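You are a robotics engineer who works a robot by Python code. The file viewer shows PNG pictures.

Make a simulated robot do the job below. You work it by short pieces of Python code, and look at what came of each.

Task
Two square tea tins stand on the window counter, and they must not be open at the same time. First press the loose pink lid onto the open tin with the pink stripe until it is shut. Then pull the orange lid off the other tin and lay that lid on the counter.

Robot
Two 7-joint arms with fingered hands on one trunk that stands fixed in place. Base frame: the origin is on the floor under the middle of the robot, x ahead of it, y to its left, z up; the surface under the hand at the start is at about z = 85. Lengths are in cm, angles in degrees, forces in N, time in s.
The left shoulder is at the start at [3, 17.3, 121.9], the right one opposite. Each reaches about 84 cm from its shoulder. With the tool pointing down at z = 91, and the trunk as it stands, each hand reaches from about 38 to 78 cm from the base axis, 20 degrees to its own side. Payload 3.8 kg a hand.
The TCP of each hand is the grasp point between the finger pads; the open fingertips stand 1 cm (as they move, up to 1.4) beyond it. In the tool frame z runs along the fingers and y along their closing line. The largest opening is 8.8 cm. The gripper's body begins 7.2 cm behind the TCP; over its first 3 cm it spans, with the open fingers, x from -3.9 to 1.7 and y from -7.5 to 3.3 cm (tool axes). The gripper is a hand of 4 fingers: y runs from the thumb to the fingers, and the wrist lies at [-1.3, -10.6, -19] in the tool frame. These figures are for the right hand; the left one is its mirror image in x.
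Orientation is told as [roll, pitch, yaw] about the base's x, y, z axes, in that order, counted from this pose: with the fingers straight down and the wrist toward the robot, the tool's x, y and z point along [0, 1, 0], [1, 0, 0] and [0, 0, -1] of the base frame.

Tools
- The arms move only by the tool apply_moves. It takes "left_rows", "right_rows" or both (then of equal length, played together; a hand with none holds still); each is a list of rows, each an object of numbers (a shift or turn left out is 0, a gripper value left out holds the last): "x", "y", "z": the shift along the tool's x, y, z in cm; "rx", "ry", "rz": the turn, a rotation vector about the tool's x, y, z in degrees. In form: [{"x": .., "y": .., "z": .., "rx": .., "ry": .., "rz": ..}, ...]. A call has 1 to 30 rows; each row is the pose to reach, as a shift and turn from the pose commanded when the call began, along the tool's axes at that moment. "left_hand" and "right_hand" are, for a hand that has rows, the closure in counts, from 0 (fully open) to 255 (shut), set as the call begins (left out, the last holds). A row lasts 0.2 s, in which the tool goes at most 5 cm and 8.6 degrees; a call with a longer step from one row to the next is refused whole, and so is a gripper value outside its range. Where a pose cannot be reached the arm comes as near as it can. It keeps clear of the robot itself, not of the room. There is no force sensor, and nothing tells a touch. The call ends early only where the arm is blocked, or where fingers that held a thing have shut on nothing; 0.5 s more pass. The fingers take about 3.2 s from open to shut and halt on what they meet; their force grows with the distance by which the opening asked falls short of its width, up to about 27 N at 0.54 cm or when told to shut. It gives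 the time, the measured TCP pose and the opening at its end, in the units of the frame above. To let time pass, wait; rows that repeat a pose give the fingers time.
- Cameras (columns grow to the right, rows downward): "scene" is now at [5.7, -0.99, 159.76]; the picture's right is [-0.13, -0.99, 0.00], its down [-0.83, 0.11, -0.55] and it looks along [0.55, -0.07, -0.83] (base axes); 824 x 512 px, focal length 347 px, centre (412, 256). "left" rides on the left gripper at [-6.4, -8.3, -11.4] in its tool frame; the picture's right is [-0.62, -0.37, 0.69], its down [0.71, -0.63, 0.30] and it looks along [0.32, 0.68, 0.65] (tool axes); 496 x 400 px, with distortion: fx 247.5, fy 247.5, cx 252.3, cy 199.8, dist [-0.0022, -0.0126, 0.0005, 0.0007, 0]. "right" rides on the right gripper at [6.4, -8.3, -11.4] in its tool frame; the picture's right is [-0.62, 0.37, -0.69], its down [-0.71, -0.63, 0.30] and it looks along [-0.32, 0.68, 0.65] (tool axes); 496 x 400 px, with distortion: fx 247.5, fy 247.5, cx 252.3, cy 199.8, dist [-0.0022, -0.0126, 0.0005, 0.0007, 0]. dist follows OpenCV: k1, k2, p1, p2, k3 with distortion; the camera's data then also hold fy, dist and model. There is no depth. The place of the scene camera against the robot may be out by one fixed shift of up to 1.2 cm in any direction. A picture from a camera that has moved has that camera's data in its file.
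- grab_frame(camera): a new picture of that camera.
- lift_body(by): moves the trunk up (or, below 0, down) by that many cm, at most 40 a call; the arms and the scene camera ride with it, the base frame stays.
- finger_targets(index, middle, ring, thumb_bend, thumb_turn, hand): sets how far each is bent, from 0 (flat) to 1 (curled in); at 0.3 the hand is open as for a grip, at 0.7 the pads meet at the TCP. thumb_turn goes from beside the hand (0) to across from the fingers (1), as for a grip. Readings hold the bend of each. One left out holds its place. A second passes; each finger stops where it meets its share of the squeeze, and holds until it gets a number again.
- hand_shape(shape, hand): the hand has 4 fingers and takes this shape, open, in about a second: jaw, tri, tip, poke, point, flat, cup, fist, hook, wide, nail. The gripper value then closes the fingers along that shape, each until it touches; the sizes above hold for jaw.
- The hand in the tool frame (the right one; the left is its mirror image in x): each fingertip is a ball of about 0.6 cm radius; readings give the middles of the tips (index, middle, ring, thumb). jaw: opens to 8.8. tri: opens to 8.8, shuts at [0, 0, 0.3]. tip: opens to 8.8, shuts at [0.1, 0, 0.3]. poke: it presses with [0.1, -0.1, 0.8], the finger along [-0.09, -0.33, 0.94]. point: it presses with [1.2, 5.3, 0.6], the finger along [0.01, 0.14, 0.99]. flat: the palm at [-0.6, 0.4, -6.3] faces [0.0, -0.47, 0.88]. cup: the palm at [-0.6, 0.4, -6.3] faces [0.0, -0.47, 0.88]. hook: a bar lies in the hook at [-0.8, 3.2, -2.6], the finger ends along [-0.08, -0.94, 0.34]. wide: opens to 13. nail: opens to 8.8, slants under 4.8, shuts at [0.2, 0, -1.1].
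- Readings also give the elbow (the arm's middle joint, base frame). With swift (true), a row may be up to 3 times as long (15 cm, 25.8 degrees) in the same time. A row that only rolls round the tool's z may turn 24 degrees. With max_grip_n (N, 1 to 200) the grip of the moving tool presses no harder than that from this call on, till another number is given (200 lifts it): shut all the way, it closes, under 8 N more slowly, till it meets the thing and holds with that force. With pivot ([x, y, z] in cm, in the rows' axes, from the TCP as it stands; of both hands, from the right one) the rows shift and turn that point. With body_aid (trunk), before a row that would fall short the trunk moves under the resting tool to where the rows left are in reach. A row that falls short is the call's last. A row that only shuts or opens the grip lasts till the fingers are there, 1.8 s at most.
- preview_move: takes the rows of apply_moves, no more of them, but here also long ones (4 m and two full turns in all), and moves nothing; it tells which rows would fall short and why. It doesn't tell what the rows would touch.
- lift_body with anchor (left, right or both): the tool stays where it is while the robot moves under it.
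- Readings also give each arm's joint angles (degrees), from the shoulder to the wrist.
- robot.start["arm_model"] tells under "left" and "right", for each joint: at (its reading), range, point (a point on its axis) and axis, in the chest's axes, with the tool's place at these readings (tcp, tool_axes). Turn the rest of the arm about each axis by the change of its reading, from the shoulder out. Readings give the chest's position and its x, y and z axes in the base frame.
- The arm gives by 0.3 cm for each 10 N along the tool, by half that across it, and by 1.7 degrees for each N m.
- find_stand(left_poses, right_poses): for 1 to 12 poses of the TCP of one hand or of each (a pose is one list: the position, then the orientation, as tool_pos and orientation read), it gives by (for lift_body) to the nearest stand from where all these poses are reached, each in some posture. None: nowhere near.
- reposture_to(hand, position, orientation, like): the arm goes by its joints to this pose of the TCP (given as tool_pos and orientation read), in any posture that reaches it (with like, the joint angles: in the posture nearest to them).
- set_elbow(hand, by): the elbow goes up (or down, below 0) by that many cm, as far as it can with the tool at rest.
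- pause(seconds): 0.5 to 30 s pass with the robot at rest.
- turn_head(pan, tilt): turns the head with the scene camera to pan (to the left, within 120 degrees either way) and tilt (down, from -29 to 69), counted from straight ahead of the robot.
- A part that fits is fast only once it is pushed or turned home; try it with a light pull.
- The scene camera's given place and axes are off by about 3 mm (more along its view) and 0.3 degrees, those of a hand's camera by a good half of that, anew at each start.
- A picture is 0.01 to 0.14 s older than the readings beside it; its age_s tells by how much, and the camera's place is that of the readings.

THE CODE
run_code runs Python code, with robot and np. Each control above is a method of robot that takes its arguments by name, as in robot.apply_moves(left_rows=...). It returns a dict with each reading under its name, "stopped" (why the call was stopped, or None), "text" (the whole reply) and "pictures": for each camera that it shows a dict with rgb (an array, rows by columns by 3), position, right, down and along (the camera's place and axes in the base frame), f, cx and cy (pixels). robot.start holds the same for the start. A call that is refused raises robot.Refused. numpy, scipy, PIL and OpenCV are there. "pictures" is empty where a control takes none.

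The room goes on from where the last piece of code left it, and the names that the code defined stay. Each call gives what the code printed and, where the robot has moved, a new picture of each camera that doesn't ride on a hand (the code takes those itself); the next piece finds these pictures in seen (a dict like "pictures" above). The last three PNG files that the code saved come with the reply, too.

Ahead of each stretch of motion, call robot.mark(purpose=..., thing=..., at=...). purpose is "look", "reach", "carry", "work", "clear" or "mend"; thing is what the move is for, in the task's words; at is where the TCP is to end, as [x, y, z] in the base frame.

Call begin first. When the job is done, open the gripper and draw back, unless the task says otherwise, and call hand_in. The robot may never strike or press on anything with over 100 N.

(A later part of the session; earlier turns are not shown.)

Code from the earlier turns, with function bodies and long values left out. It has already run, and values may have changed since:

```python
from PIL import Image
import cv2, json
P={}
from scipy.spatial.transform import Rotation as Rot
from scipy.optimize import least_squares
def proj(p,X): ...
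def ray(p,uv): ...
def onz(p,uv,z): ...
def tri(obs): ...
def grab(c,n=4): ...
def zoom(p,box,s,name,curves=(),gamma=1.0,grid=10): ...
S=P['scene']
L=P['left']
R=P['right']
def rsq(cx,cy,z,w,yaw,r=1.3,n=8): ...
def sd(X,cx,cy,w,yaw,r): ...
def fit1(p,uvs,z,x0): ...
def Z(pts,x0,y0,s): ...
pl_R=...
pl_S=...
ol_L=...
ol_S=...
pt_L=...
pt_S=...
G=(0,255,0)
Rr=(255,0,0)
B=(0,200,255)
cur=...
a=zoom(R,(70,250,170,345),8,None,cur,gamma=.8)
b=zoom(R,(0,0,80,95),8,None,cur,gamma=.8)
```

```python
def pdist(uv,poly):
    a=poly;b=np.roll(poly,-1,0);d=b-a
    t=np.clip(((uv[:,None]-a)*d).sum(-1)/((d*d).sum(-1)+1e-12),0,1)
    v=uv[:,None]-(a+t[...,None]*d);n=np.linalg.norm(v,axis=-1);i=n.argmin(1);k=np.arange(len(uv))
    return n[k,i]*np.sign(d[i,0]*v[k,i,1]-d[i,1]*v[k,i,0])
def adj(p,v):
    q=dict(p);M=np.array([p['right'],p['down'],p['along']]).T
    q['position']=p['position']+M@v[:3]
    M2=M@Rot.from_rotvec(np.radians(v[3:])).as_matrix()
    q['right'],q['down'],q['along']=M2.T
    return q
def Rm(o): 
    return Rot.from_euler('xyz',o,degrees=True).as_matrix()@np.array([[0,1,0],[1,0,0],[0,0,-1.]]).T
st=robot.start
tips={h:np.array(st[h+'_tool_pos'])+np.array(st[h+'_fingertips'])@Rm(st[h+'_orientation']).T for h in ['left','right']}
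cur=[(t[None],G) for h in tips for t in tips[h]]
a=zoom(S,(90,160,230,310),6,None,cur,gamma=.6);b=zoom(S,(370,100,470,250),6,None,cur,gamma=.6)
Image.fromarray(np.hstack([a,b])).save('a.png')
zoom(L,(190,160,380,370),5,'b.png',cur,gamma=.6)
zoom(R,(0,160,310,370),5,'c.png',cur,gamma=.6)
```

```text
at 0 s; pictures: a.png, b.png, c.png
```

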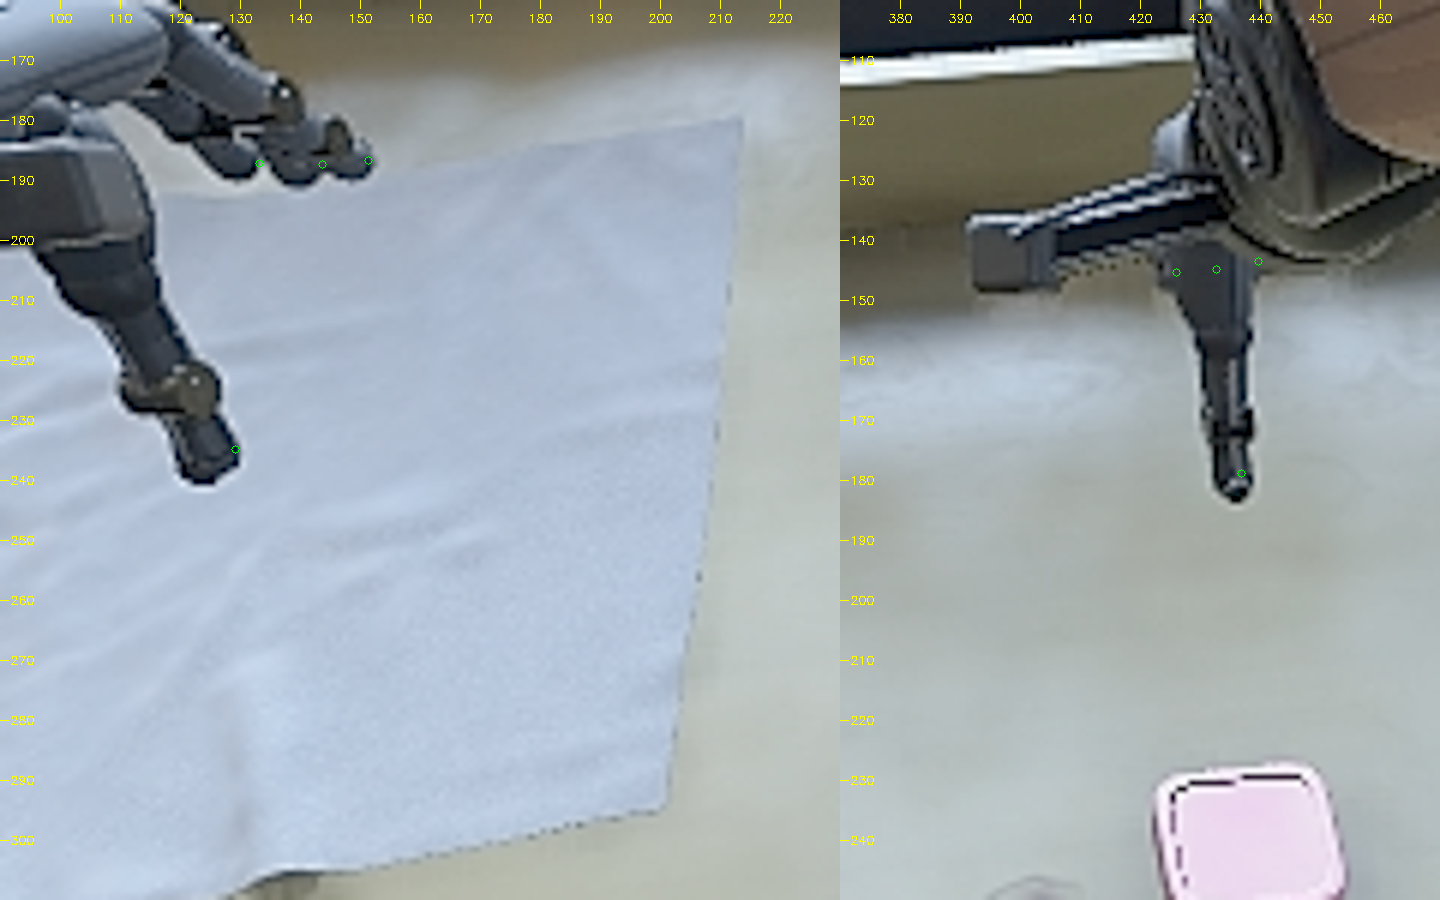

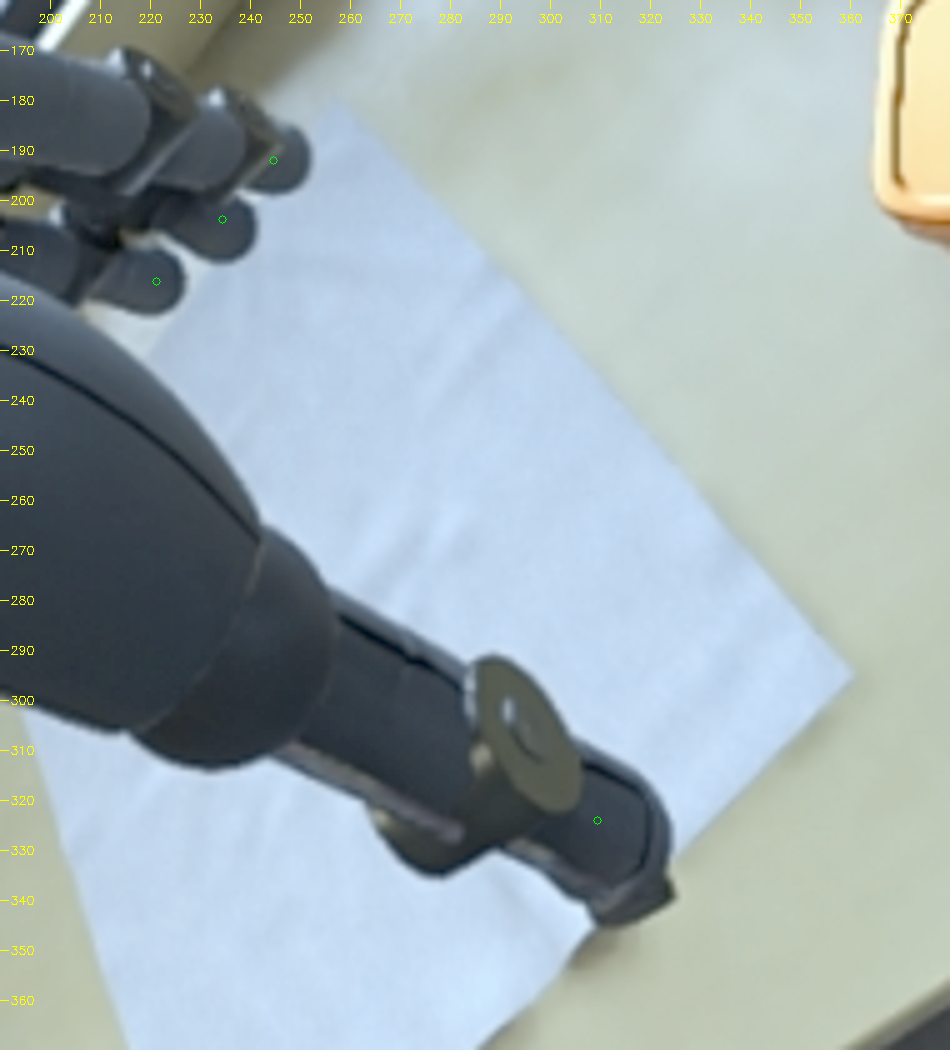

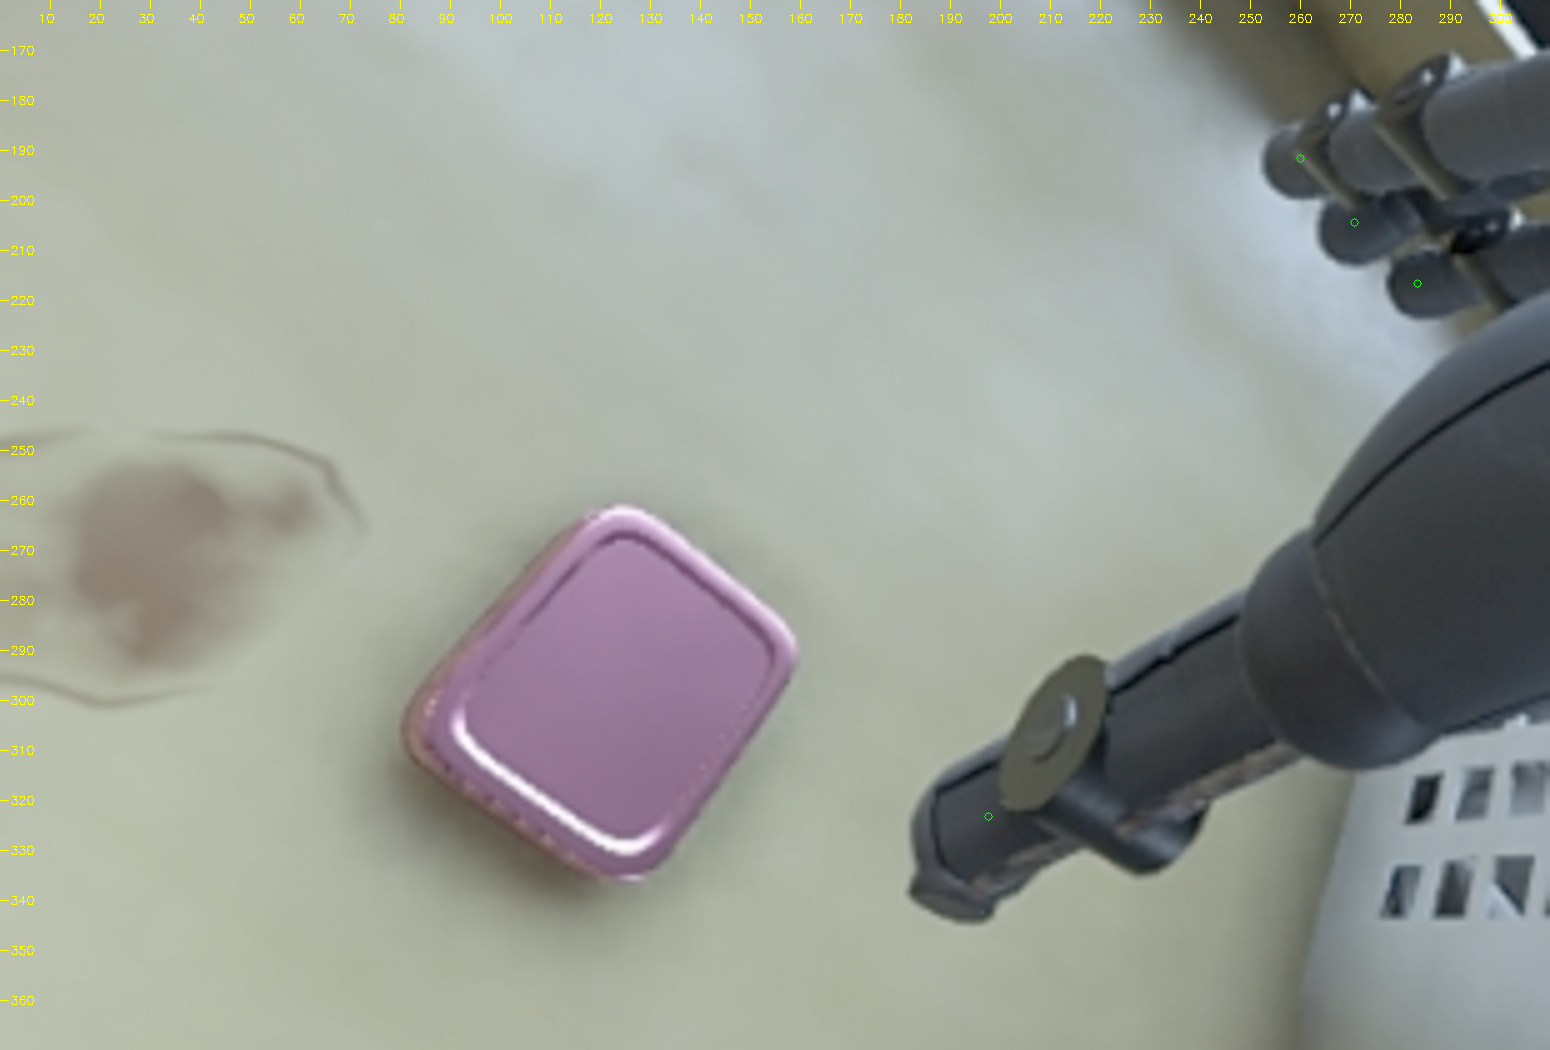

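```python
names=dict(zt=85,H=11.5,hn=1.9,hl=2.0,Ho=11.7,wl=7.5,wn=7.1,wb=7.4,r=1.4,px=73.6,py=20.6,pa=0,ox=55.6,oy=26.8,oa=44,lx=58,ly=-15,la=0)
keys=list(names)
def shape(n,v):
    if n=='prim': return rsq(v['px'],v['py'],v['zt']+v['H'],v['wn'],v['pa'],v['r']-.15)
    if n=='psh': return rsq(v['px'],v['py'],v['zt']+v['H']-v['hn'],v['wb'],v['pa'],v['r'])
    if n=='pbot': return rsq(v['px'],v['py'],v['zt']+.05,v['wb'],v['pa'],v['r'])
    if n=='otop': return rsq(v['ox'],v['oy'],v['zt']+v['Ho'],v['wl'],v['oa'],v['r'])
    if n=='olow': return rsq(v['ox'],v['oy'],v['zt']+v['Ho']-v['hl'],v['wl'],v['oa'],v['r'])
    if n=='obot': return rsq(v['ox'],v['oy'],v['zt']+.05,v['wb'],v['oa'],v['r'])
    if n=='ltop': return rsq(v['lx'],v['ly'],v['zt']+v['hl'],v['wl'],v['la'],v['r'])
    if n=='lbot': return rsq(v['lx'],v['ly'],v['zt'],v['wl'],v['la'],v['r'])
OBS=[('right',R,'ltop',pl_R),('scene',S,'ltop',pl_S),('left',L,'otop',ol_L),('scene',S,'otop',ol_S),('left',L,'prim',pt_L),('scene',S,'prim',pt_S),
('right',R,'lbot',Z([(450,150),(350,240),(250,345),(150,455),(102,550),(130,620),(250,698),(400,792)],70,250,10)),
('scene',S,'lbot',Z([(1270,637),(1320,634),(1370,629)],220,150,6)),
('right',R,'prim',Z([(90,10),(150,33),(220,38),(300,30),(400,15)],0,0,10)),
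('right',R,'psh',Z([(20,135),(100,172),(190,187),(300,172),(450,143),(560,122),(606,85)],0,0,10)),
('right',R,'pbot',Z([(20,692),(80,702),(200,680),(350,630),(450,598),(490,560)],0,0,10)),
('left',L,'pbot',Z([(590,410),(560,462),(500,520),(440,577),(390,600),(330,572),(270,530)],310,60,7)),
('left',L,'psh',Z([(245,436),(300,407),(380,322),(450,245),(467,210)],310,60,7)),
('left',L,'obot',Z([(620,1148),(750,1152),(860,1152),(930,1125),(948,1050),(948,920)],310,60,7)),
('left',L,'olow',Z([(500,1040),(620,1040),(760,1034),(835,1005),(862,900),(860,750)],310,60,7)),
('scene',S,'obot',Z([(320,800),(372,768),(430,718),(447,685),(260,768)],220,150,6)),
('scene',S,'pbot',Z([(440,427),(500,423),(555,414),(578,380)],220,150,6)),
]
PTS=[('scene',S,tips['left'][0],(90+352/6,160+161/6)),('scene',S,tips['left'][1],(90+299/6,160+165/6)),('scene',S,tips['left'][2],(90+237/6,160+160/6)),('scene',S,tips['left'][3],(90+207/6,160+452/6)),
('scene',S,tips['right'][3],(370+(1233-840)/6,100+476/6)),
('left',L,tips['left'][0],(190+277/5,160+160/5)),('left',L,tips['left'][1],(190+222/5,160+227/5)),('left',L,tips['left'][2],(190+153/5,160+281/5)),
('right',R,tips['right'][0],(1297/5,160+163/5)),('right',R,tips['right'][1],(1353/5,160+229/5)),('right',R,tips['right'][2],(1421/5,160+284/5))]
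TAB=[(('scene',S,(90+743/6,160+119/6)),('left',L,(190+335/5,160+100/5)),0.15),(('scene',S,(90+665/6,160+808/6)),('left',L,(190+853/5,160+678/5)),0.15),
(('scene',S,(220+1100/6,150+605/6)),('right',R,(290/5,160+508/5)),0)]
def BA(OBS,PTS,TAB,names,shape,prior={}):
    keys=list(names)
    def res(x,show=False):
        v=dict(zip(keys,x));c=dict(zip(['scene','left','right'],x[len(keys):].reshape(3,6)))
        o=[]
        for cam,p,n,uv in OBS:
            e=pdist(np.array(uv),proj(adj(p,c[cam]),shape(n,v)));o.append(e/0.6)
            if show: print(cam,n,np.round(e,1))
        for cam,p,X,uv in PTS:
            e=proj(adj(p,c[cam]),X)[0]-uv;o.append(e/1.0)
        for a,b,dz in TAB:
            X=onz(adj(a[1],c[a[0]]),a[2],v['zt']+dz);e=proj(adj(b[1],c[b[0]]),X)[0]-b[2];o.append(e/1.0)
            if show: print('tab',e)
        o.append(c['scene']/[.7,.7,.7,.3,.3,.3]);o.append(c['left']/[.15,.15,.2,.17,.17,.17]);o.append(c['right']/[.15,.15,.2,.17,.17,.17])
        o.append(np.array([(v[k]-m)/s for k,(m,s) in prior.items()]))
        return np.concatenate(o)
    s=least_squares(res,np.r_[[names[k] for k in keys],np.zeros(18)],loss='soft_l1')
    sig=np.sqrt(np.diag(np.linalg.pinv(s.jac.T@s.jac)))
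    res(s.x,True)
    print({k:(round(a,2),round(b,2)) for k,a,b in zip(keys,s.x.tolist(),sig.tolist())});print(np.round(s.x[len(keys):].reshape(3,6),2))
    return dict(zip(keys,s.x)),dict(zip(['scene','left','right'],s.x[len(keys):].reshape(3,6)))
V,C=BA(OBS,PTS,TAB,names,shape)
```

```text
right ltop [ 0.2 -0.4 -0.4 -0.3 -0.4  0.  -0.5 -0.2 -0.4 -0.5  0.3 -0.3  0.   0.2
 -0.1 -1.2 -1.6 -0.7 -0.1 -0.4]
scene ltop [ 0.4  0.4 -0.1  0.3 -0.   0.1  0.3  0.   0.3  1.1  0.7 -0.1]
left otop [ 0.1  0.4  0.2  0.3 -0.   0.2  0.1 -0.1 -0.2  0.   0.3  0.5 -0.   0.
 -0.4 -0.5]
scene otop [ 0.6  0.3  0.   0.   0.7  0.5  0.5 -0.2 -0.1  0.5  0.7  0. ]
left prim [-0.5  0.4  0.1 -0.4 -0.1 -0.3 -0.4 -0.5 -0.3  0.1  0.1 -0.3  0.1 -0.
 -0.3]
scene prim [ 0.4  0.2  0.   0.4  0.3  0.1  0.1  0.1  0.2 -0.2  0.4 -0. ]
right lbot [-0.5  0.   0.3  0.2  0.5  0.2 -0.4 -1.1]
scene lbot [-0.6 -0.2 -0.1]
right prim [-0.   0.  -0.   0.3  0.3]
right psh [ 0.3 -0.1 -0.2  0.1 -0.1 -0.2  0.2]
right pbot [ 0.4 -0.2 -0.3 -0.7 -0.7  0.6]
left pbot [ 0.4  0.7  0.3 -0.2 -0.1  0.4  0.3]
left psh [-0.1 -0.1  0.2  0.3  0.4]
left obot [-0.3 -0.3 -0.6 -0.9 -0.2 -0. ]
left olow [0.1 0.5 0.1 0.2 0.7 0.3]
scene obot [0.1 0.2 0.2 0.2 0.7]
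scene pbot [-0.2  0.1 -0.2  0.2]
tab [ 0.221149   -0.83616133]
tab [ 0.51489672 -0.46893507]
tab [-1.20572425 -0.00202187]
{'zt': (84.93, 0.28), 'H': (11.37, 0.11), 'hn': (2.02, 0.08), 'hl': (2.12, 0.12), 'Ho': (11.66, 0.15), 'wl': (7.57, 0.05), 'wn': (7.27, 0.06), 'wb': (7.53, 0.09), 'r': (1.43, 0.07), 'px': (74.27, 0.24), 'py': (20.8, 0.1), 'pa': (0.65, 0.74), 'ox': (56.06, 0.17), 'oy': (26.79, 0.09), 'oa': (44.38, 0.65), 'lx': (57.97, 0.17), 'ly': (-15.06, 0.15), 'la': (-0.03, 0.68)}
[[ 0.4  -0.24  0.28 -0.03 -0.01 -0.2 ]
 [-0.02 -0.02  0.11 -0.01  0.02 -0.02]
 [-0.02 -0.13 -0.07 -0.19  0.05 -0.13]]
at 0 s; pictures: none, as the robot has not moved
```

```python
R0=np.array([[0,1,0],[1,0,0],[0,0,-1.]]).T
def ori(M): return Rot.from_matrix(M@R0.T).as_euler('xyz',degrees=True)
cmd={h:(np.array(st[h+'_tool_pos'],float),Rm([0,0,0])) for h in ['left','right']}
def torows(h,poses):
    p0,M0=cmd[h];rows=[]
    for p,M in poses:
        d=M0.T@(np.array(p)-p0);rv=np.degrees(Rot.from_matrix(M0.T@M).as_rotvec())
        rows.append(dict(zip(['x','y','z','rx','ry','rz'],[round(float(a),3) for a in np.r_[d,rv]])))
    return rows
def sideM(yaw,tilt):
    a,t=np.radians(yaw),np.radians(tilt)
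    z=np.array([np.cos(a)*np.cos(t),np.sin(a)*np.cos(t),-np.sin(t)]);y=np.array([np.sin(a),-np.cos(a),0]);return np.array([np.cross(y,z),y,z]).T
I=Rm([0,0,0])
print(robot.preview_move(left_rows=torows('left',[([58,-15.5,95],I),([58,-15.5,86.5],I),([62,-5,102],I),([74.2,20.35,101],I),([74.2,20.35,94],I),([75,20.35,94],I),([76,20.35,94],I)]))['text'])
print(robot.find_stand(left_poses=[[58,-15.5,86.5,0,0,0],[74.5,20.35,101,0,0,0],[74.5,20.35,94,0,0,0],[56,26.8,96,0,0,-45.6]],right_poses=[[56,26.8,90]+list(ori(sideM(44.4,20)))])['text'])
print(robot.find_stand(right_poses=[[58,-15.5,86.5,0,0,0],[74.5,20.35,96,0,0,0]])['text'])
m=st['arm_model']['left'];pp=np.array(m['point']);print(np.linalg.norm(pp[3]-pp[1]),np.linalg.norm(pp[5]-pp[3]))
for t in (10,20,30): print(t,robot.preview_move(right_rows=torows('right',[([46,17,95],sideM(44.4,t)),([56,26.8,90],sideM(44.4,t))]))['text'])
```

```text
left hand would fall short: row 1, 2, 3, 7 (row 1: the arm would meet the other arm; short by 5.6 cm and 0.0 degrees; the last pose is in reach with the trunk moved by -10.0 cm; with body_aid the robot looks for a place from which the rows are in reach)
left fingertips at the last pose, as now bent (base frame): [[80.9, 19.8, 93.8], [81.0, 21.2, 93.7], [81.0, 22.6, 94.0], [71.0, 20.3, 93.9]]
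by: None
by: None
32.43172675020558 29.97160322705477
10 every row is in reach
right fingertips at the last pose, as now bent (base frame): [[59.5, 23.5, 90.5], [59.5, 23.3, 89.1], [59.1, 22.9, 87.7], [52.5, 30.4, 90.0]]
20 every row is in reach
right fingertips at the last pose, as now bent (base frame): [[59.6, 23.5, 90.4], [59.4, 23.2, 89.1], [58.8, 22.7, 87.8], [52.5, 30.4, 90.0]]
30 every row is in reach
right fingertips at the last pose, as now bent (base frame): [[59.6, 23.6, 90.3], [59.3, 23.1, 89.1], [58.6, 22.4, 88.0], [52.5, 30.4, 90.0]]
at 0 s; pictures: scene
```

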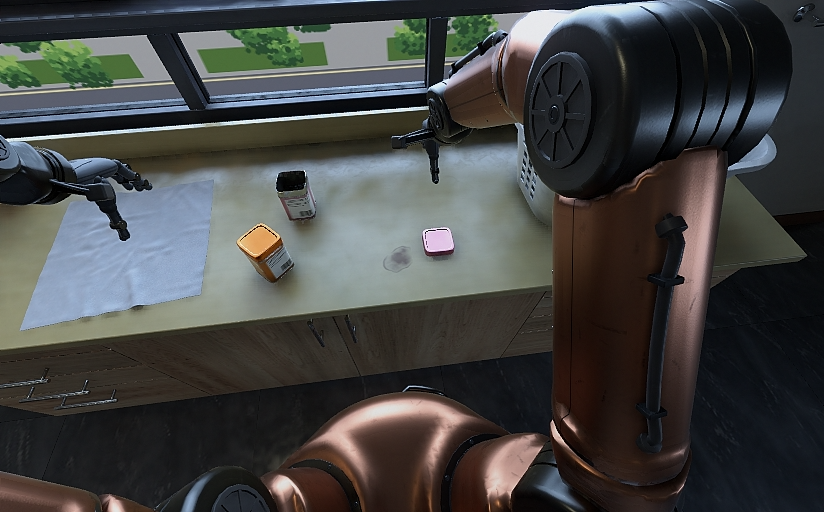

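```python
Sa=adj(S,C['scene']);La=adj(L,C['left']);Ra=adj(R,C['right'])
print('counter edge',[np.round(onz(Sa,uv,85),1) for uv in [(10,352),(280,320),(540,288),(740,266)]])
print('back',[np.round(onz(Sa,uv,85),1) for uv in [(150,156),(300,146),(480,132)]])
print('basket bottom',np.round(onz(Sa,(545,222),85),1),np.round(onz(Ra,(261,375),86),1))
for z in (100,105,110): print('rim',z,np.round(onz(Ra,(348,290),z),1),np.round(onz(Ra,(340,395),z),1),np.round(onz(Sa,(517,125),z),1),np.round(onz(Sa,(745,172),z),1),np.round(onz(Sa,(775,150),z),1))
def mj(n,k=0.3):
    t=np.linspace(0,1,2001);v=np.clip(np.minimum(t,1-t)/k,0,1);v=np.sin(v*np.pi/2)**1.0;s=np.cumsum(v);s/=s[-1]
    return np.interp(np.arange(1,n+1)/n,t,s)
def path(h,ctrl,M1,n,start=None,rot=(0,1),k=.3):
    from math import comb
    p0,M0=start or cmd[h]
    Pn=np.array([p0]+[np.array(c,float) for c in ctrl]);d=len(Pn)-1
    t=np.linspace(0,1,400)[:,None];Bz=sum(comb(d,i)*t**i*(1-t)**(d-i)*Pn[i] for i in range(d+1))
    l=np.r_[0,np.cumsum(np.linalg.norm(np.diff(Bz,axis=0),axis=1))]+np.linspace(0,1e-9,400);l/=l[-1]
    rv=Rot.from_matrix(M0.T@M1).as_rotvec();out=[]
    for s in mj(n,k):
        u=np.clip((s-rot[0])/(rot[1]-rot[0]),0,1)
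        out.append((np.array([np.interp(s,l,Bz[:,j]) for j in range(3)]),M0@Rot.from_rotvec(rv*u).as_matrix()))
    return out
lp=path('left',[[52,8,115],[58,-15.5,104],[58,-15.5,93]],I,20)
for tgt,o in [([48,-30,116],[0,0,0]),([46,-34,116],[0,0,0]),([50,-36,120],[0,0,0]),([42,-36,112],[0,0,0])]:
    rp=path('right',[tgt],Rm(o),12);rp+=[rp[-1]]*8
    print(tgt,robot.preview_move(left_rows=torows('left',lp+[([58,-15.5,86.5],I)]),right_rows=torows('right',rp+[rp[-1]]))['text'].split('\n')[0])
print(robot.find_stand(left_poses=[[58,-15.5,86.5,0,0,0],[74.3,20.35,101,0,0,0],[74.3,20.35,94.5,0,0,0]])['text'])
```

```text
counter edge [array([41.2, 82.1, 85. ]), array([41.3, 24.5, 85. ]), array([ 41.8, -37.5,  85. ]), array([ 41.5, -90. ,  85. ])]
back [array([103.3,  69.9,  85. ]), array([102.2,  22.9,  85. ]), array([101.9, -37. ,  85. ])]
basket bottom [ 61.5 -45.7  85. ] [ 61.1 -44.6  86. ]
rim 100 [ 79.4 -46.4 100. ] [ 61.7 -47.8 100. ] [ 84.4 -40.7 100. ] [ 59.4 -91.  100. ] [  66. -104.  100.]
rim 105 [ 73.3 -38.  105. ] [ 59.3 -39.2 105. ] [ 77.8 -37.4 105. ] [ 55.  -83.5 105. ] [ 61.  -95.4 105. ]
rim 110 [ 67.3 -29.7 110. ] [ 56.9 -30.5 110. ] [ 71.2 -34.1 110. ] [ 50.5 -76.  110. ] [ 55.9 -86.8 110. ]
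[48, -30, 116] every row is in reach
[46, -34, 116] every row is in reach
[50, -36, 120] every row is in reach
[42, -36, 112] every row is in reach
by: None
at 0 s; pictures: scene
```

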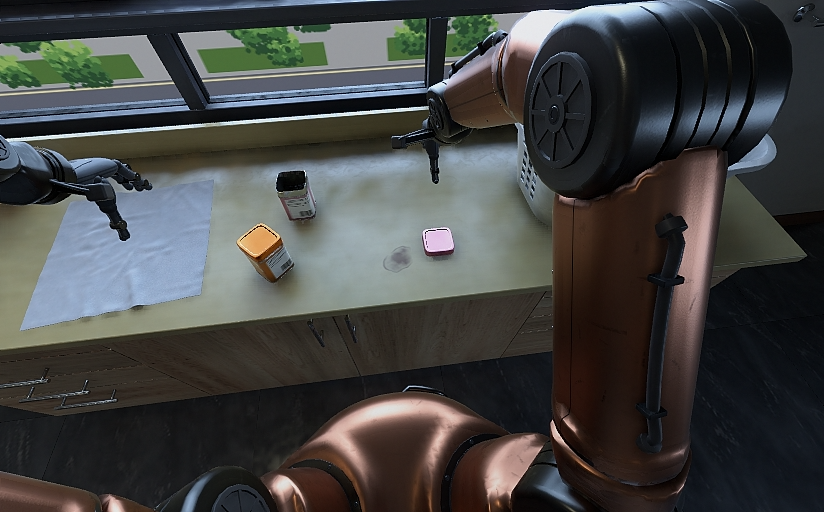

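```python
for ps in ([[58,-15.5,86.5,0,0,0]],[[74.3,20.35,101,0,0,0]],[[72,20.35,96,0,0,0]]):
    print(ps,robot.find_stand(left_poses=ps)['text'])
rt=([45,-31,115],I)
for X in (74.3,75,75.4,75.8):
    lp=[([52,15,112],I),([58,-15.5,93],I),([58,-15.5,86.5],I),([62,-5,101],I),([X,20.35,101],I),([X,20.35,98],I),([X,20.35,96],I),([X,20.35,94.5],I)]
    print(X,robot.preview_move(left_rows=torows('left',lp),right_rows=torows('right',[rt]*len(lp)))['text'].split('\n')[0])
def chk(h,poses):
    a=[cmd[h]]+list(poses)
    return max(np.linalg.norm(np.array(q[0])-np.array(p[0])) for p,q in zip(a,a[1:])),max(np.degrees(Rot.from_matrix(p[1].T@q[1]).magnitude()) for p,q in zip(a,a[1:]))
lp=path('left',[[52,8,113],[58,-15.5,103],[58,-15.5,92]],I,20)
rp=path('right',[rt[0]],I,11);rp+=[rp[-1]]*9
for a,b in zip(lp,rp): print(np.round(a[0],1),np.round(b[0],1))
print(chk('left',lp),chk('right',rp))
```

```text
[[58, -15.5, 86.5, 0, 0, 0]] by: 0.0
[[74.3, 20.35, 101, 0, 0, 0]] by: None
[[72, 20.35, 96, 0, 0, 0]] by: 0.0
74.3 every row is in reach
75 every row is in reach
75.4 every row is in reach
75.8 left hand would fall short: row 8 (row 8: the arm is stretched; short by 1.6 cm and 0.0 degrees; the last pose is in reach with the trunk moved by -5.0 cm; with body_aid the robot looks for a place from which the rows are in reach)
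[ 47.   36.  118.7] [ 57.9 -12.5 113.1]
[ 47.3  34.5 118.4] [ 56.9 -13.9 113.2]
[ 47.7  32.2 117.8] [ 55.5 -16.  113.5]
[ 48.3  29.2 117.2] [ 54.  -18.2 113.7]
[ 48.9  25.7 116.3] [ 52.4 -20.4 113.9]
[ 49.7  21.9 115.3] [ 50.9 -22.6 114.1]
[ 50.4  18.2 114.2] [ 49.3 -24.8 114.4]
[ 51.2  14.4 113.1] [ 47.8 -27.  114.6]
[ 52.   10.8 111.8] [ 46.4 -29.1 114.8]
[ 52.8   7.1 110.5] [ 45.4 -30.5 114.9]
[ 53.5   3.5 109. ] [ 45. -31. 115.]
[ 5.430e+01 -1.000e-01  1.074e+02] [ 45. -31. 115.]
[ 55.1  -3.5 105.6] [ 45. -31. 115.]
[ 55.9  -6.9 103.6] [ 45. -31. 115.]
[ 56.6 -10.  101.3] [ 45. -31. 115.]
[ 57.3 -12.6  98.8] [ 45. -31. 115.]
[ 57.7 -14.4  96.2] [ 45. -31. 115.]
[ 57.9 -15.2  94. ] [ 45. -31. 115.]
[ 58.  -15.5  92.5] [ 45. -31. 115.]
[ 58.  -15.5  92. ] [ 45. -31. 115.]
(np.float64(3.9804255818750662), np.float64(0.0)) (np.float64(2.709676568515669), np.float64(0.0))
at 0 s; pictures: scene
```

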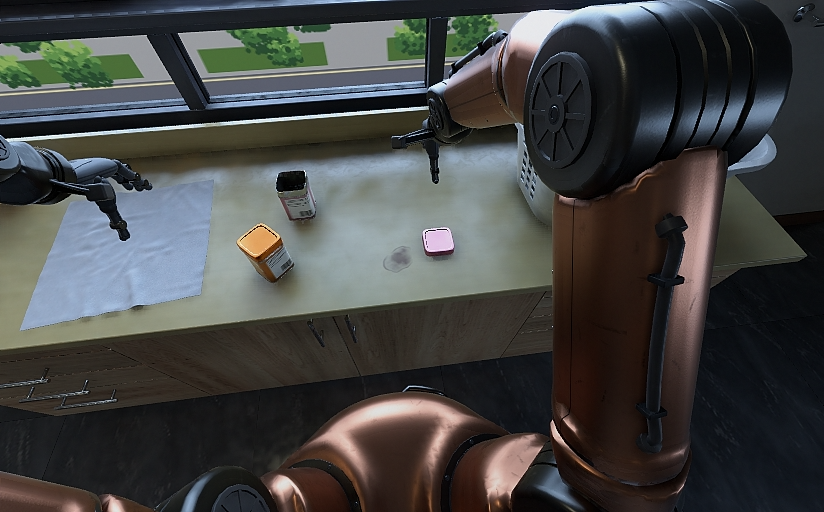

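```python
last=dict(st)
def show(r,hs=('left','right')):
    print('t',r['t'],'stopped',r['stopped'],'chest',r['chest position'])
    for h in hs: print(h,r[h+'_tool_pos'],r[h+'_orientation'],'gap',r[h+'_finger_gap'],'tips',r[h+'_fingertips'],'bend',r[h+'_bend'],'q',r[h+'_joint angles'])
def go(left=None,right=None,**kw):
    global last
    a={}
    if left: a['left_rows']=torows('left',left)
    if right: a['right_rows']=torows('right',right)
    r=robot.apply_moves(**a,**kw)
    if left: cmd['left']=(np.array(left[-1][0],float),left[-1][1])
    if right: cmd['right']=(np.array(right[-1][0],float),right[-1][1])
    last=r;show(r,[h for h,v in (('left',left),('right',right)) if v])
    if r['stopped'] or 'short' in r['text']: print(r['text'])
    return r
robot.mark(purpose='reach',thing='the loose pink lid',at=[58,-15.5,92])
r=go(left=lp,right=rp)
L1=grab('left');R1=grab('right')
cur=[(shape('ltop',V),G),(shape('lbot',V),Rr)]
zoom(L1,(0,0,496,400),3,'a.png',cur,gamma=.8,grid=20)
print({k:v for k,v in L1.items() if k!='rgb'})
```

```text
t 4.4 stopped None chest [-0.01, 0.02, 121.86]
left [58.08, -15.71, 91.91] [0.0, -0.1, 0.2] gap 8.75 tips [[-0.44, 4.92, 0.2], [0.9, 5.08, 0.33], [2.31, 4.98, 0.01], [0.04, -5.01, 0.15]] bend [0.3, 0.3, 0.3, 0.3, 0.97] q [-44.4, 83.5, -25.1, 66.7, -43.8, 19.5, 78.5]
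right [44.86, -30.91, 115.0] [0.0, 0.0, 0.1] gap 8.77 tips [[0.52, 4.92, 0.21], [-0.9, 5.01, 0.28], [-2.32, 4.98, 0.07], [0.0, -5.03, 0.08]] bend [0.3, 0.3, 0.3, 0.3, 0.97] q [0.0, 6.5, -18.7, 121.2, -11.6, 11.7, -14.1]
{'position': array([ 49.64, -22.  , 103.47]), 'right': array([-0.3683, -0.6209, -0.6919]), 'down': array([-0.6311,  0.7135, -0.3042]), 'along': array([ 0.6826,  0.3246, -0.6546]), 'f': 247.5, 'cx': 252.3, 'cy': 199.8, 'fy': 247.5, 'dist': array([-0.0022, -0.0126,  0.0005,  0.0007,  0.    ]), 'model': 'radial', 'age_s': 0.094}
at 4 s; pictures: scene, a.png
```

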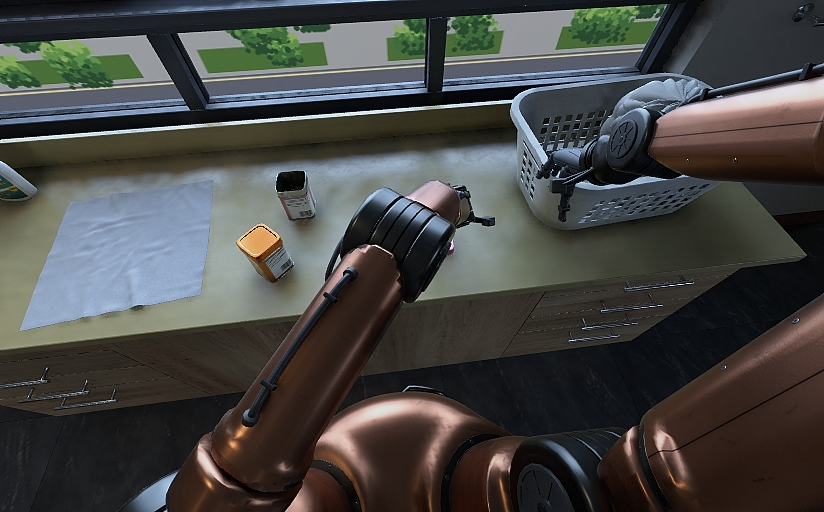

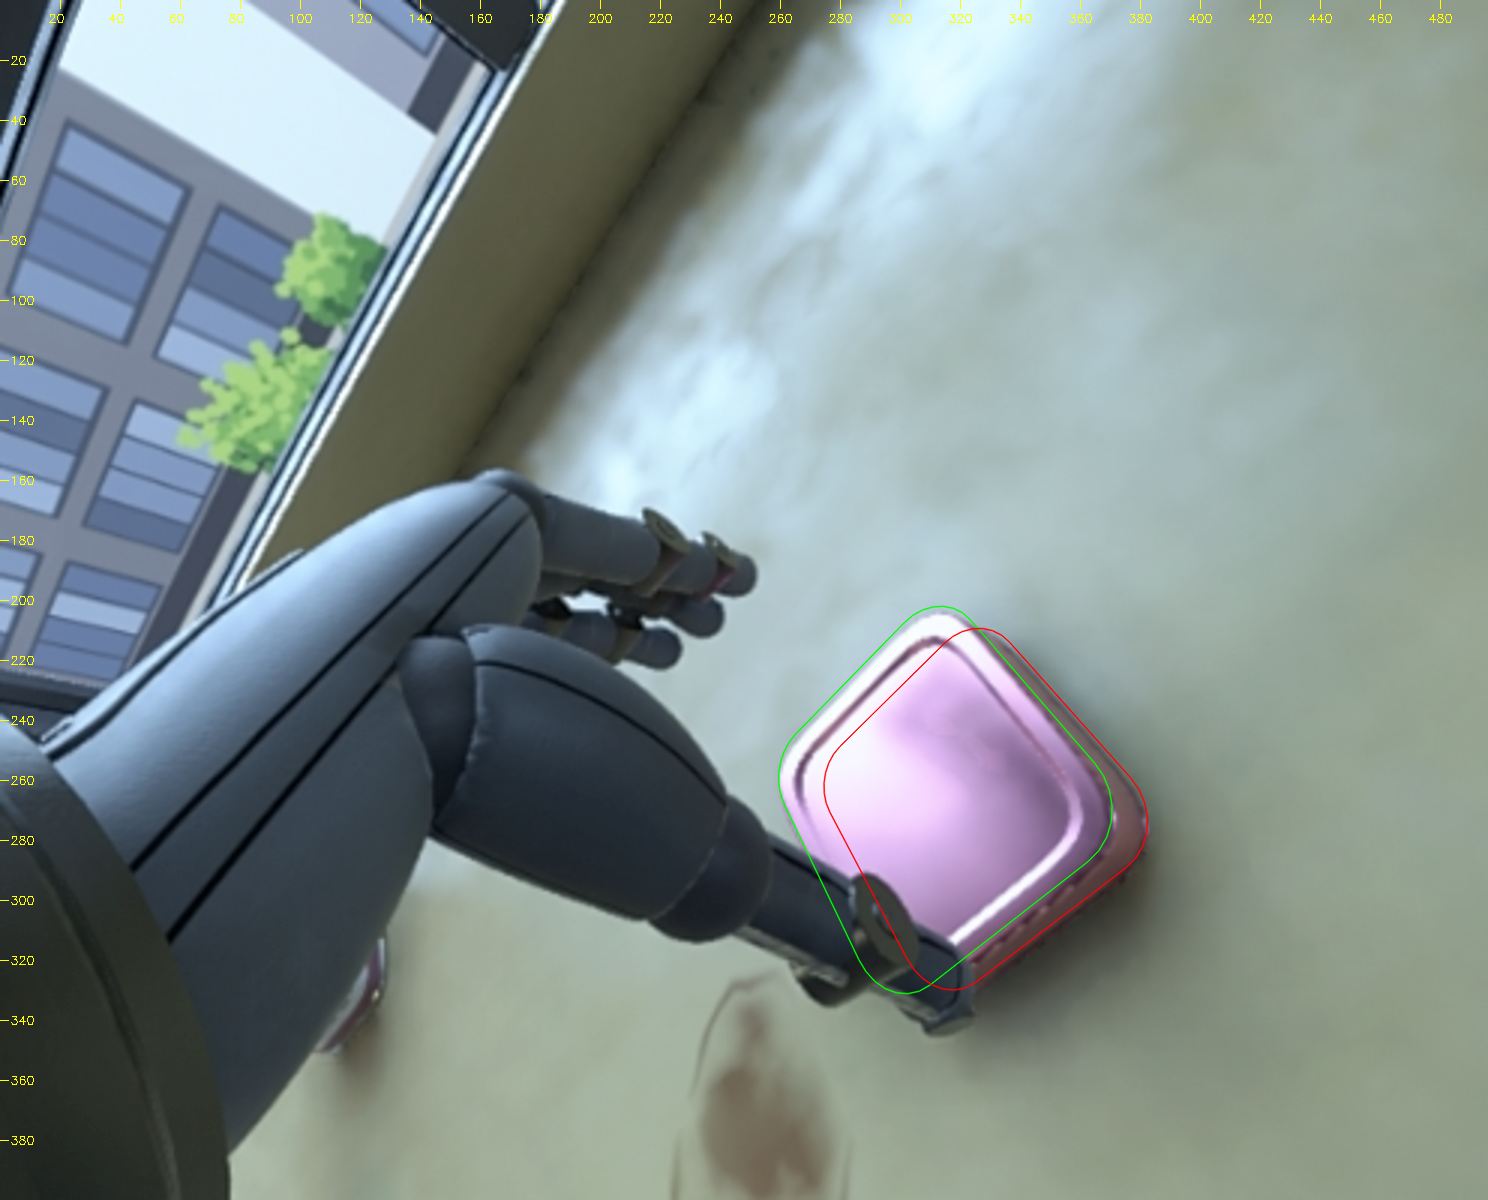

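```python
zoom(L1,(250,190,395,345),8,'a.png',gamma=.8)
zoom(R1,(0,0,496,400),3,'b.png',cur,gamma=.8,grid=20)
```

```text
at 4 s; pictures: a.png, b.png
```

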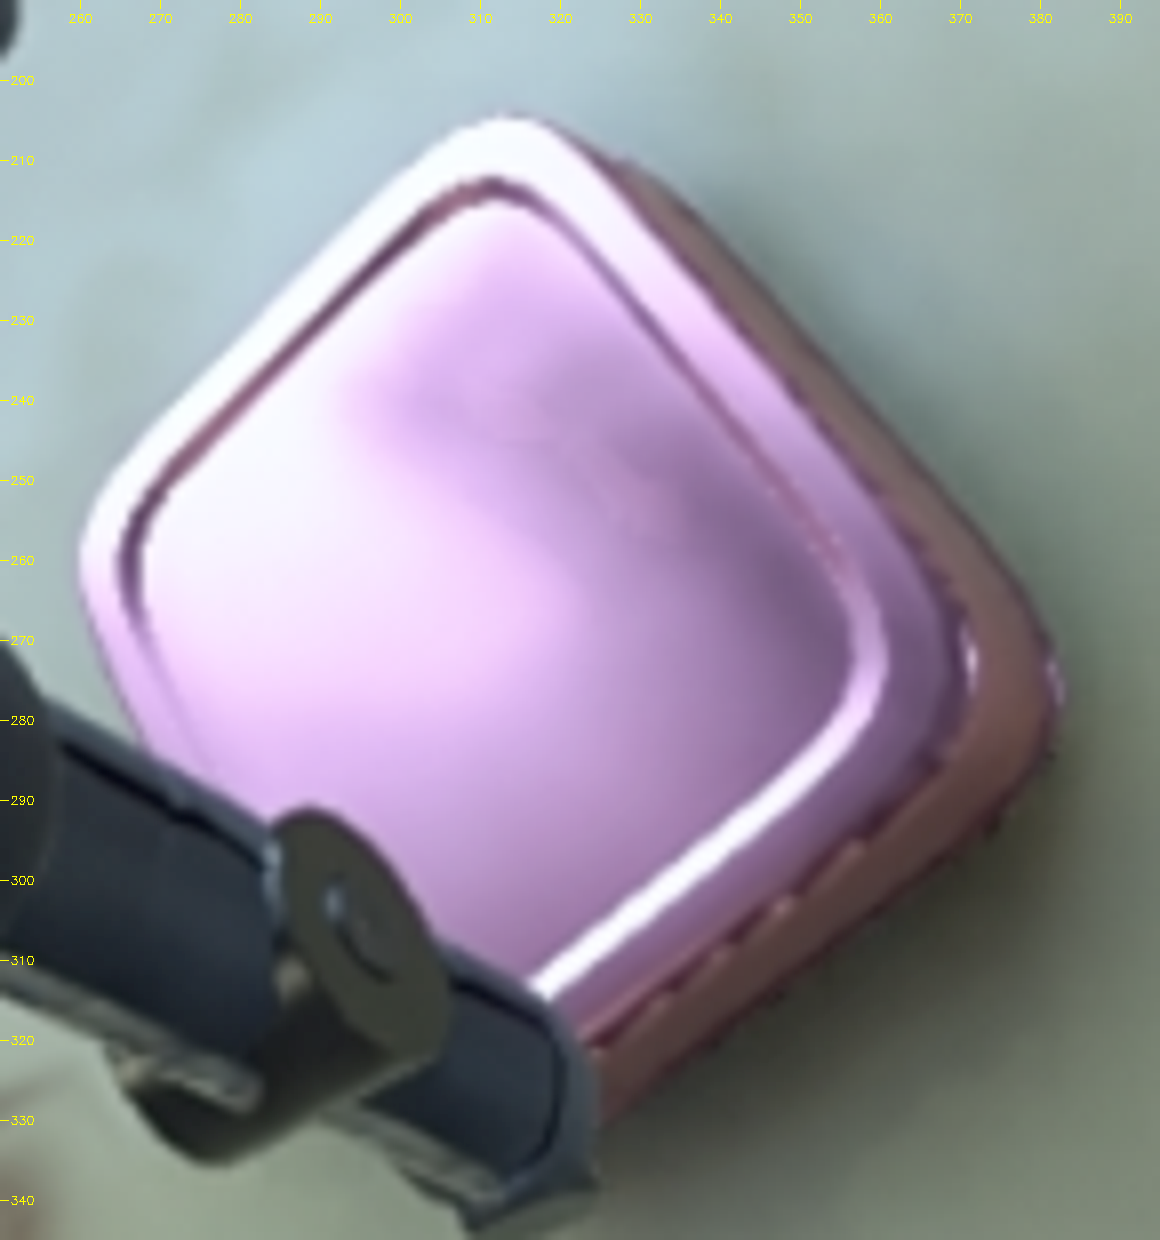

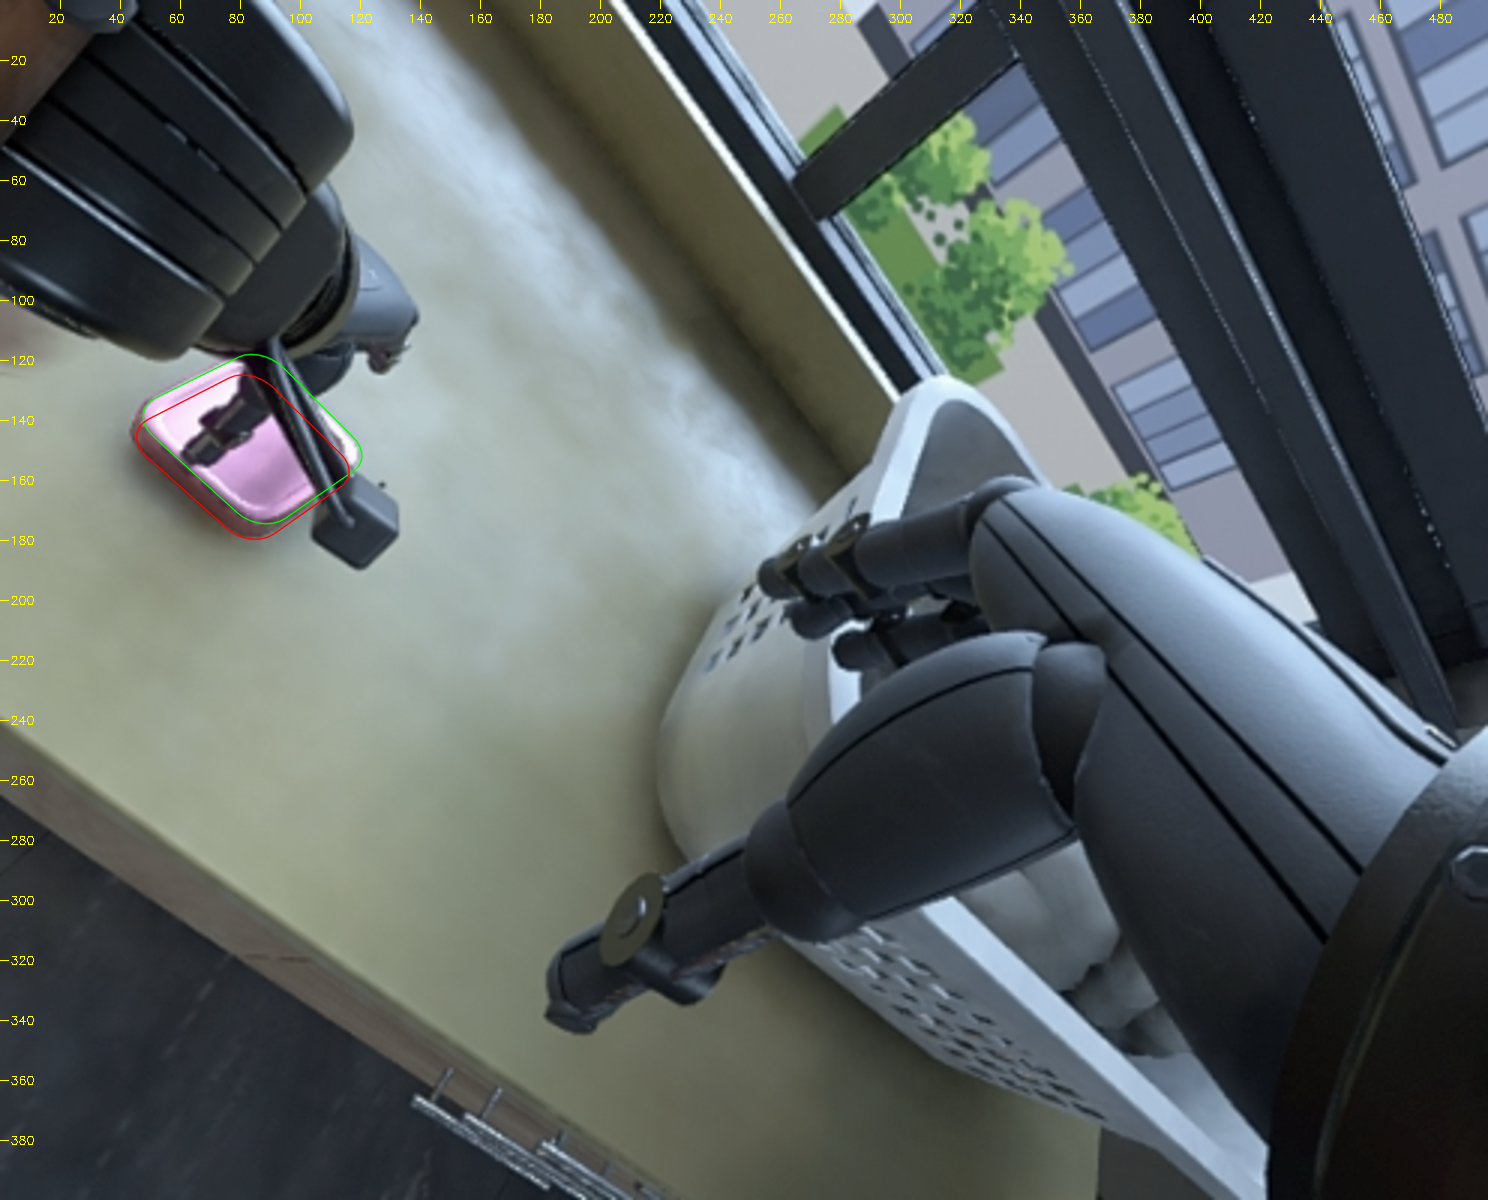

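```python
l1top=Z([(510,114),(440,143),(350,232),(250,332),(150,432),(90,515),(79,570),(100,655),(135,735),(680,265),(790,390),(890,510),(950,595),(972,665),(940,765),(855,845),(730,945),(620,1030)],250,190,8)
l1bot=Z([(660,180),(750,270),(850,380),(950,492),(1020,580),(1064,690),(1040,775),(960,860),(850,942),(730,1032),(630,1108)],250,190,8)
OBS+=[('left',L1,'ltop',l1top),('left',L1,'lbot',l1bot)]
V,C=BA(OBS,PTS,TAB,V,shape)
print(robot.grab_frame(camera='left').keys())
```

```text
right ltop [ 0.3 -0.3 -0.2 -0.1 -0.2  0.2 -0.3 -0.1 -0.2 -0.3  0.4 -0.2  0.   0.2
 -0.1 -1.2 -1.5 -0.7 -0.1 -0.3]
scene ltop [ 0.5  0.5  0.   0.3  0.   0.1  0.2 -0.   0.2  1.   0.7 -0.1]
left otop [ 0.1  0.4  0.3  0.4  0.1  0.2  0.1 -0.  -0.2 -0.   0.3  0.6  0.1  0.1
 -0.3 -0.3]
scene otop [ 0.5  0.2  0.   0.1  0.7  0.6  0.6 -0.1 -0.   0.5  0.6  0. ]
left prim [-0.4  0.4  0.1 -0.4 -0.2 -0.4 -0.4 -0.5 -0.4  0.1  0.1 -0.3  0.2 -0.
 -0.3]
scene prim [ 0.3  0.1 -0.   0.4  0.4  0.2  0.2  0.2  0.3 -0.2  0.4 -0. ]
right lbot [-0.5  0.   0.3  0.2  0.6  0.2 -0.3 -1. ]
scene lbot [-0.6 -0.2 -0.2]
right prim [-0.   0.  -0.1  0.3  0.3]
right psh [ 0.4 -0.1 -0.3  0.  -0.1 -0.2  0.3]
right pbot [ 0.5 -0.2 -0.5 -0.8 -0.8  0.5]
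left pbot [ 0.4  0.6  0.2 -0.2 -0.1  0.5  0.5]
left psh [-0.1 -0.1  0.2  0.3  0.6]
left obot [-0.3 -0.2 -0.5 -0.9 -0.2 -0.1]
left olow [0.1 0.5 0.1 0.2 0.7 0.3]
scene obot [0.  0.  0.1 0.1 0.8]
scene pbot [-0.2  0.1 -0.2  0.2]
left ltop [ 0.5 -0.4 -0.6 -0.4 -0.3 -0.2 -0.  -0.2  0.1 -0.6 -0.3 -0.6 -0.5  0.2
 -0.4 -0.3  0.1  0.1]
left lbot [ 0.7  0.3  0.5  0.7 -0.  -0.2 -0.7  0.2  0.1  0.1  0.2]
tab [ 0.28570208 -0.85174658]
tab [ 0.23274358 -0.57879429]
tab [-0.91048361 -0.03817168]
{'zt': (84.95, 0.1), 'H': (11.4, 0.08), 'hn': (2.04, 0.07), 'hl': (2.12, 0.07), 'Ho': (11.74, 0.12), 'wl': (7.55, 0.03), 'wn': (7.26, 0.05), 'wb': (7.5, 0.08), 'r': (1.44, 0.05), 'px': (74.19, 0.14), 'py': (20.79, 0.1), 'pa': (0.49, 0.74), 'ox': (55.98, 0.12), 'oy': (26.78, 0.08), 'oa': (44.38, 0.64), 'lx': (57.8, 0.09), 'ly': (-14.98, 0.05), 'la': (-0.14, 0.38)}
[[ 0.41 -0.2   0.29 -0.06 -0.04 -0.09]
 [-0.01 -0.07  0.01 -0.05 -0.02  0.07]
 [-0.04 -0.19 -0.15 -0.39 -0.03 -0.08]]
dict_keys(['stopped', 'text', 'taken', 'pictures'])
at 4 s; pictures: none, as the robot has not moved
```

```python
g=[57.8,-15.4,86.45]
robot.mark(purpose='reach',thing='the loose pink lid',at=g)
r=go(left=path('left',[[57.8,-15.4,90],g],I,5))
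L2=grab('left')
r=go(left=[cmd['left']],left_hand=255)
L3=grab('left')
cur=[(shape('ltop',V),G),(shape('lbot',V),Rr)]
zoom(adj(L2,C['left']),(170,150,370,370),5,'a.png',cur,gamma=.8,grid=20)
zoom(adj(L3,C['left']),(170,150,370,370),5,'b.png',cur,gamma=.8,grid=20)
print(r['text'])
```

```text
t 5.8 stopped None chest [-0.01, 0.02, 121.86]
left [57.68, -15.57, 86.52] [0.0, -0.1, 0.1] gap 8.75 tips [[-0.44, 4.92, 0.2], [0.9, 5.08, 0.33], [2.31, 4.98, 0.01], [0.04, -5.01, 0.15]] bend [0.3, 0.3, 0.3, 0.3, 0.97] q [-43.8, 91.6, -28.0, 62.1, -43.1, 16.4, 82.0]
t 7.1 stopped None chest [-0.02, 0.03, 121.86]
left [57.85, -15.53, 86.42] [0.0, 0.0, 0.1] gap 7.59 tips [[-0.54, 4.33, 0.26], [1.03, 4.43, 0.28], [2.32, 4.25, 0.0], [-0.12, -4.46, 0.36]] bend [0.36, 0.36, 0.36, 0.36, 0.97] q [-43.7, 91.5, -27.8, 62.1, -43.1, 16.6, 81.8]
t: 7.1
left_tool_pos: [57.85, -15.53, 86.42]
left_orientation: [0.0, 0.0, 0.1]
left_finger_gap: 7.59
left_shape: jaw
left_bend: [0.36, 0.36, 0.36, 0.36, 0.97]
left_fingertips: [[-0.54, 4.33, 0.26], [1.03, 4.43, 0.28], [2.32, 4.25, 0.0], [-0.12, -4.46, 0.36]]
left_joint angles: [-43.7, 91.5, -27.8, 62.1, -43.1, 16.6, 81.8]
left_elbow: [27.21, -3.49, 125.35]
right_tool_pos: [44.86, -30.9, 115.0]
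right_orientation: [0.0, 0.0, 0.1]
right_finger_gap: 8.77
right_shape: jaw
right_bend: [0.3, 0.3, 0.3, 0.3, 0.97]
right_fingertips: [[0.52, 4.92, 0.21], [-0.9, 5.01, 0.28], [-2.32, 4.98, 0.07], [0.0, -5.03, 0.08]]
right_joint angles: [0.0, 6.5, -18.7, 121.2, -11.6, 11.7, -14.1]
right_elbow: [9.91, -29.04, 151.25]
left joints allow a turn about the tool's z of: [40.0, -40.0]
trunk travel left (down, up): [-22.6, 36.4]
chest position: [-0.02, 0.03, 121.86]
chest axes: [[1.0, 0.0, -0.0002], [0.0, 1.0, 0.0001], [0.0002, -0.0001, 1.0]]
head pan, tilt: [-7.5, 56.5]
at 7 s; pictures: scene, a.png, b.png
```

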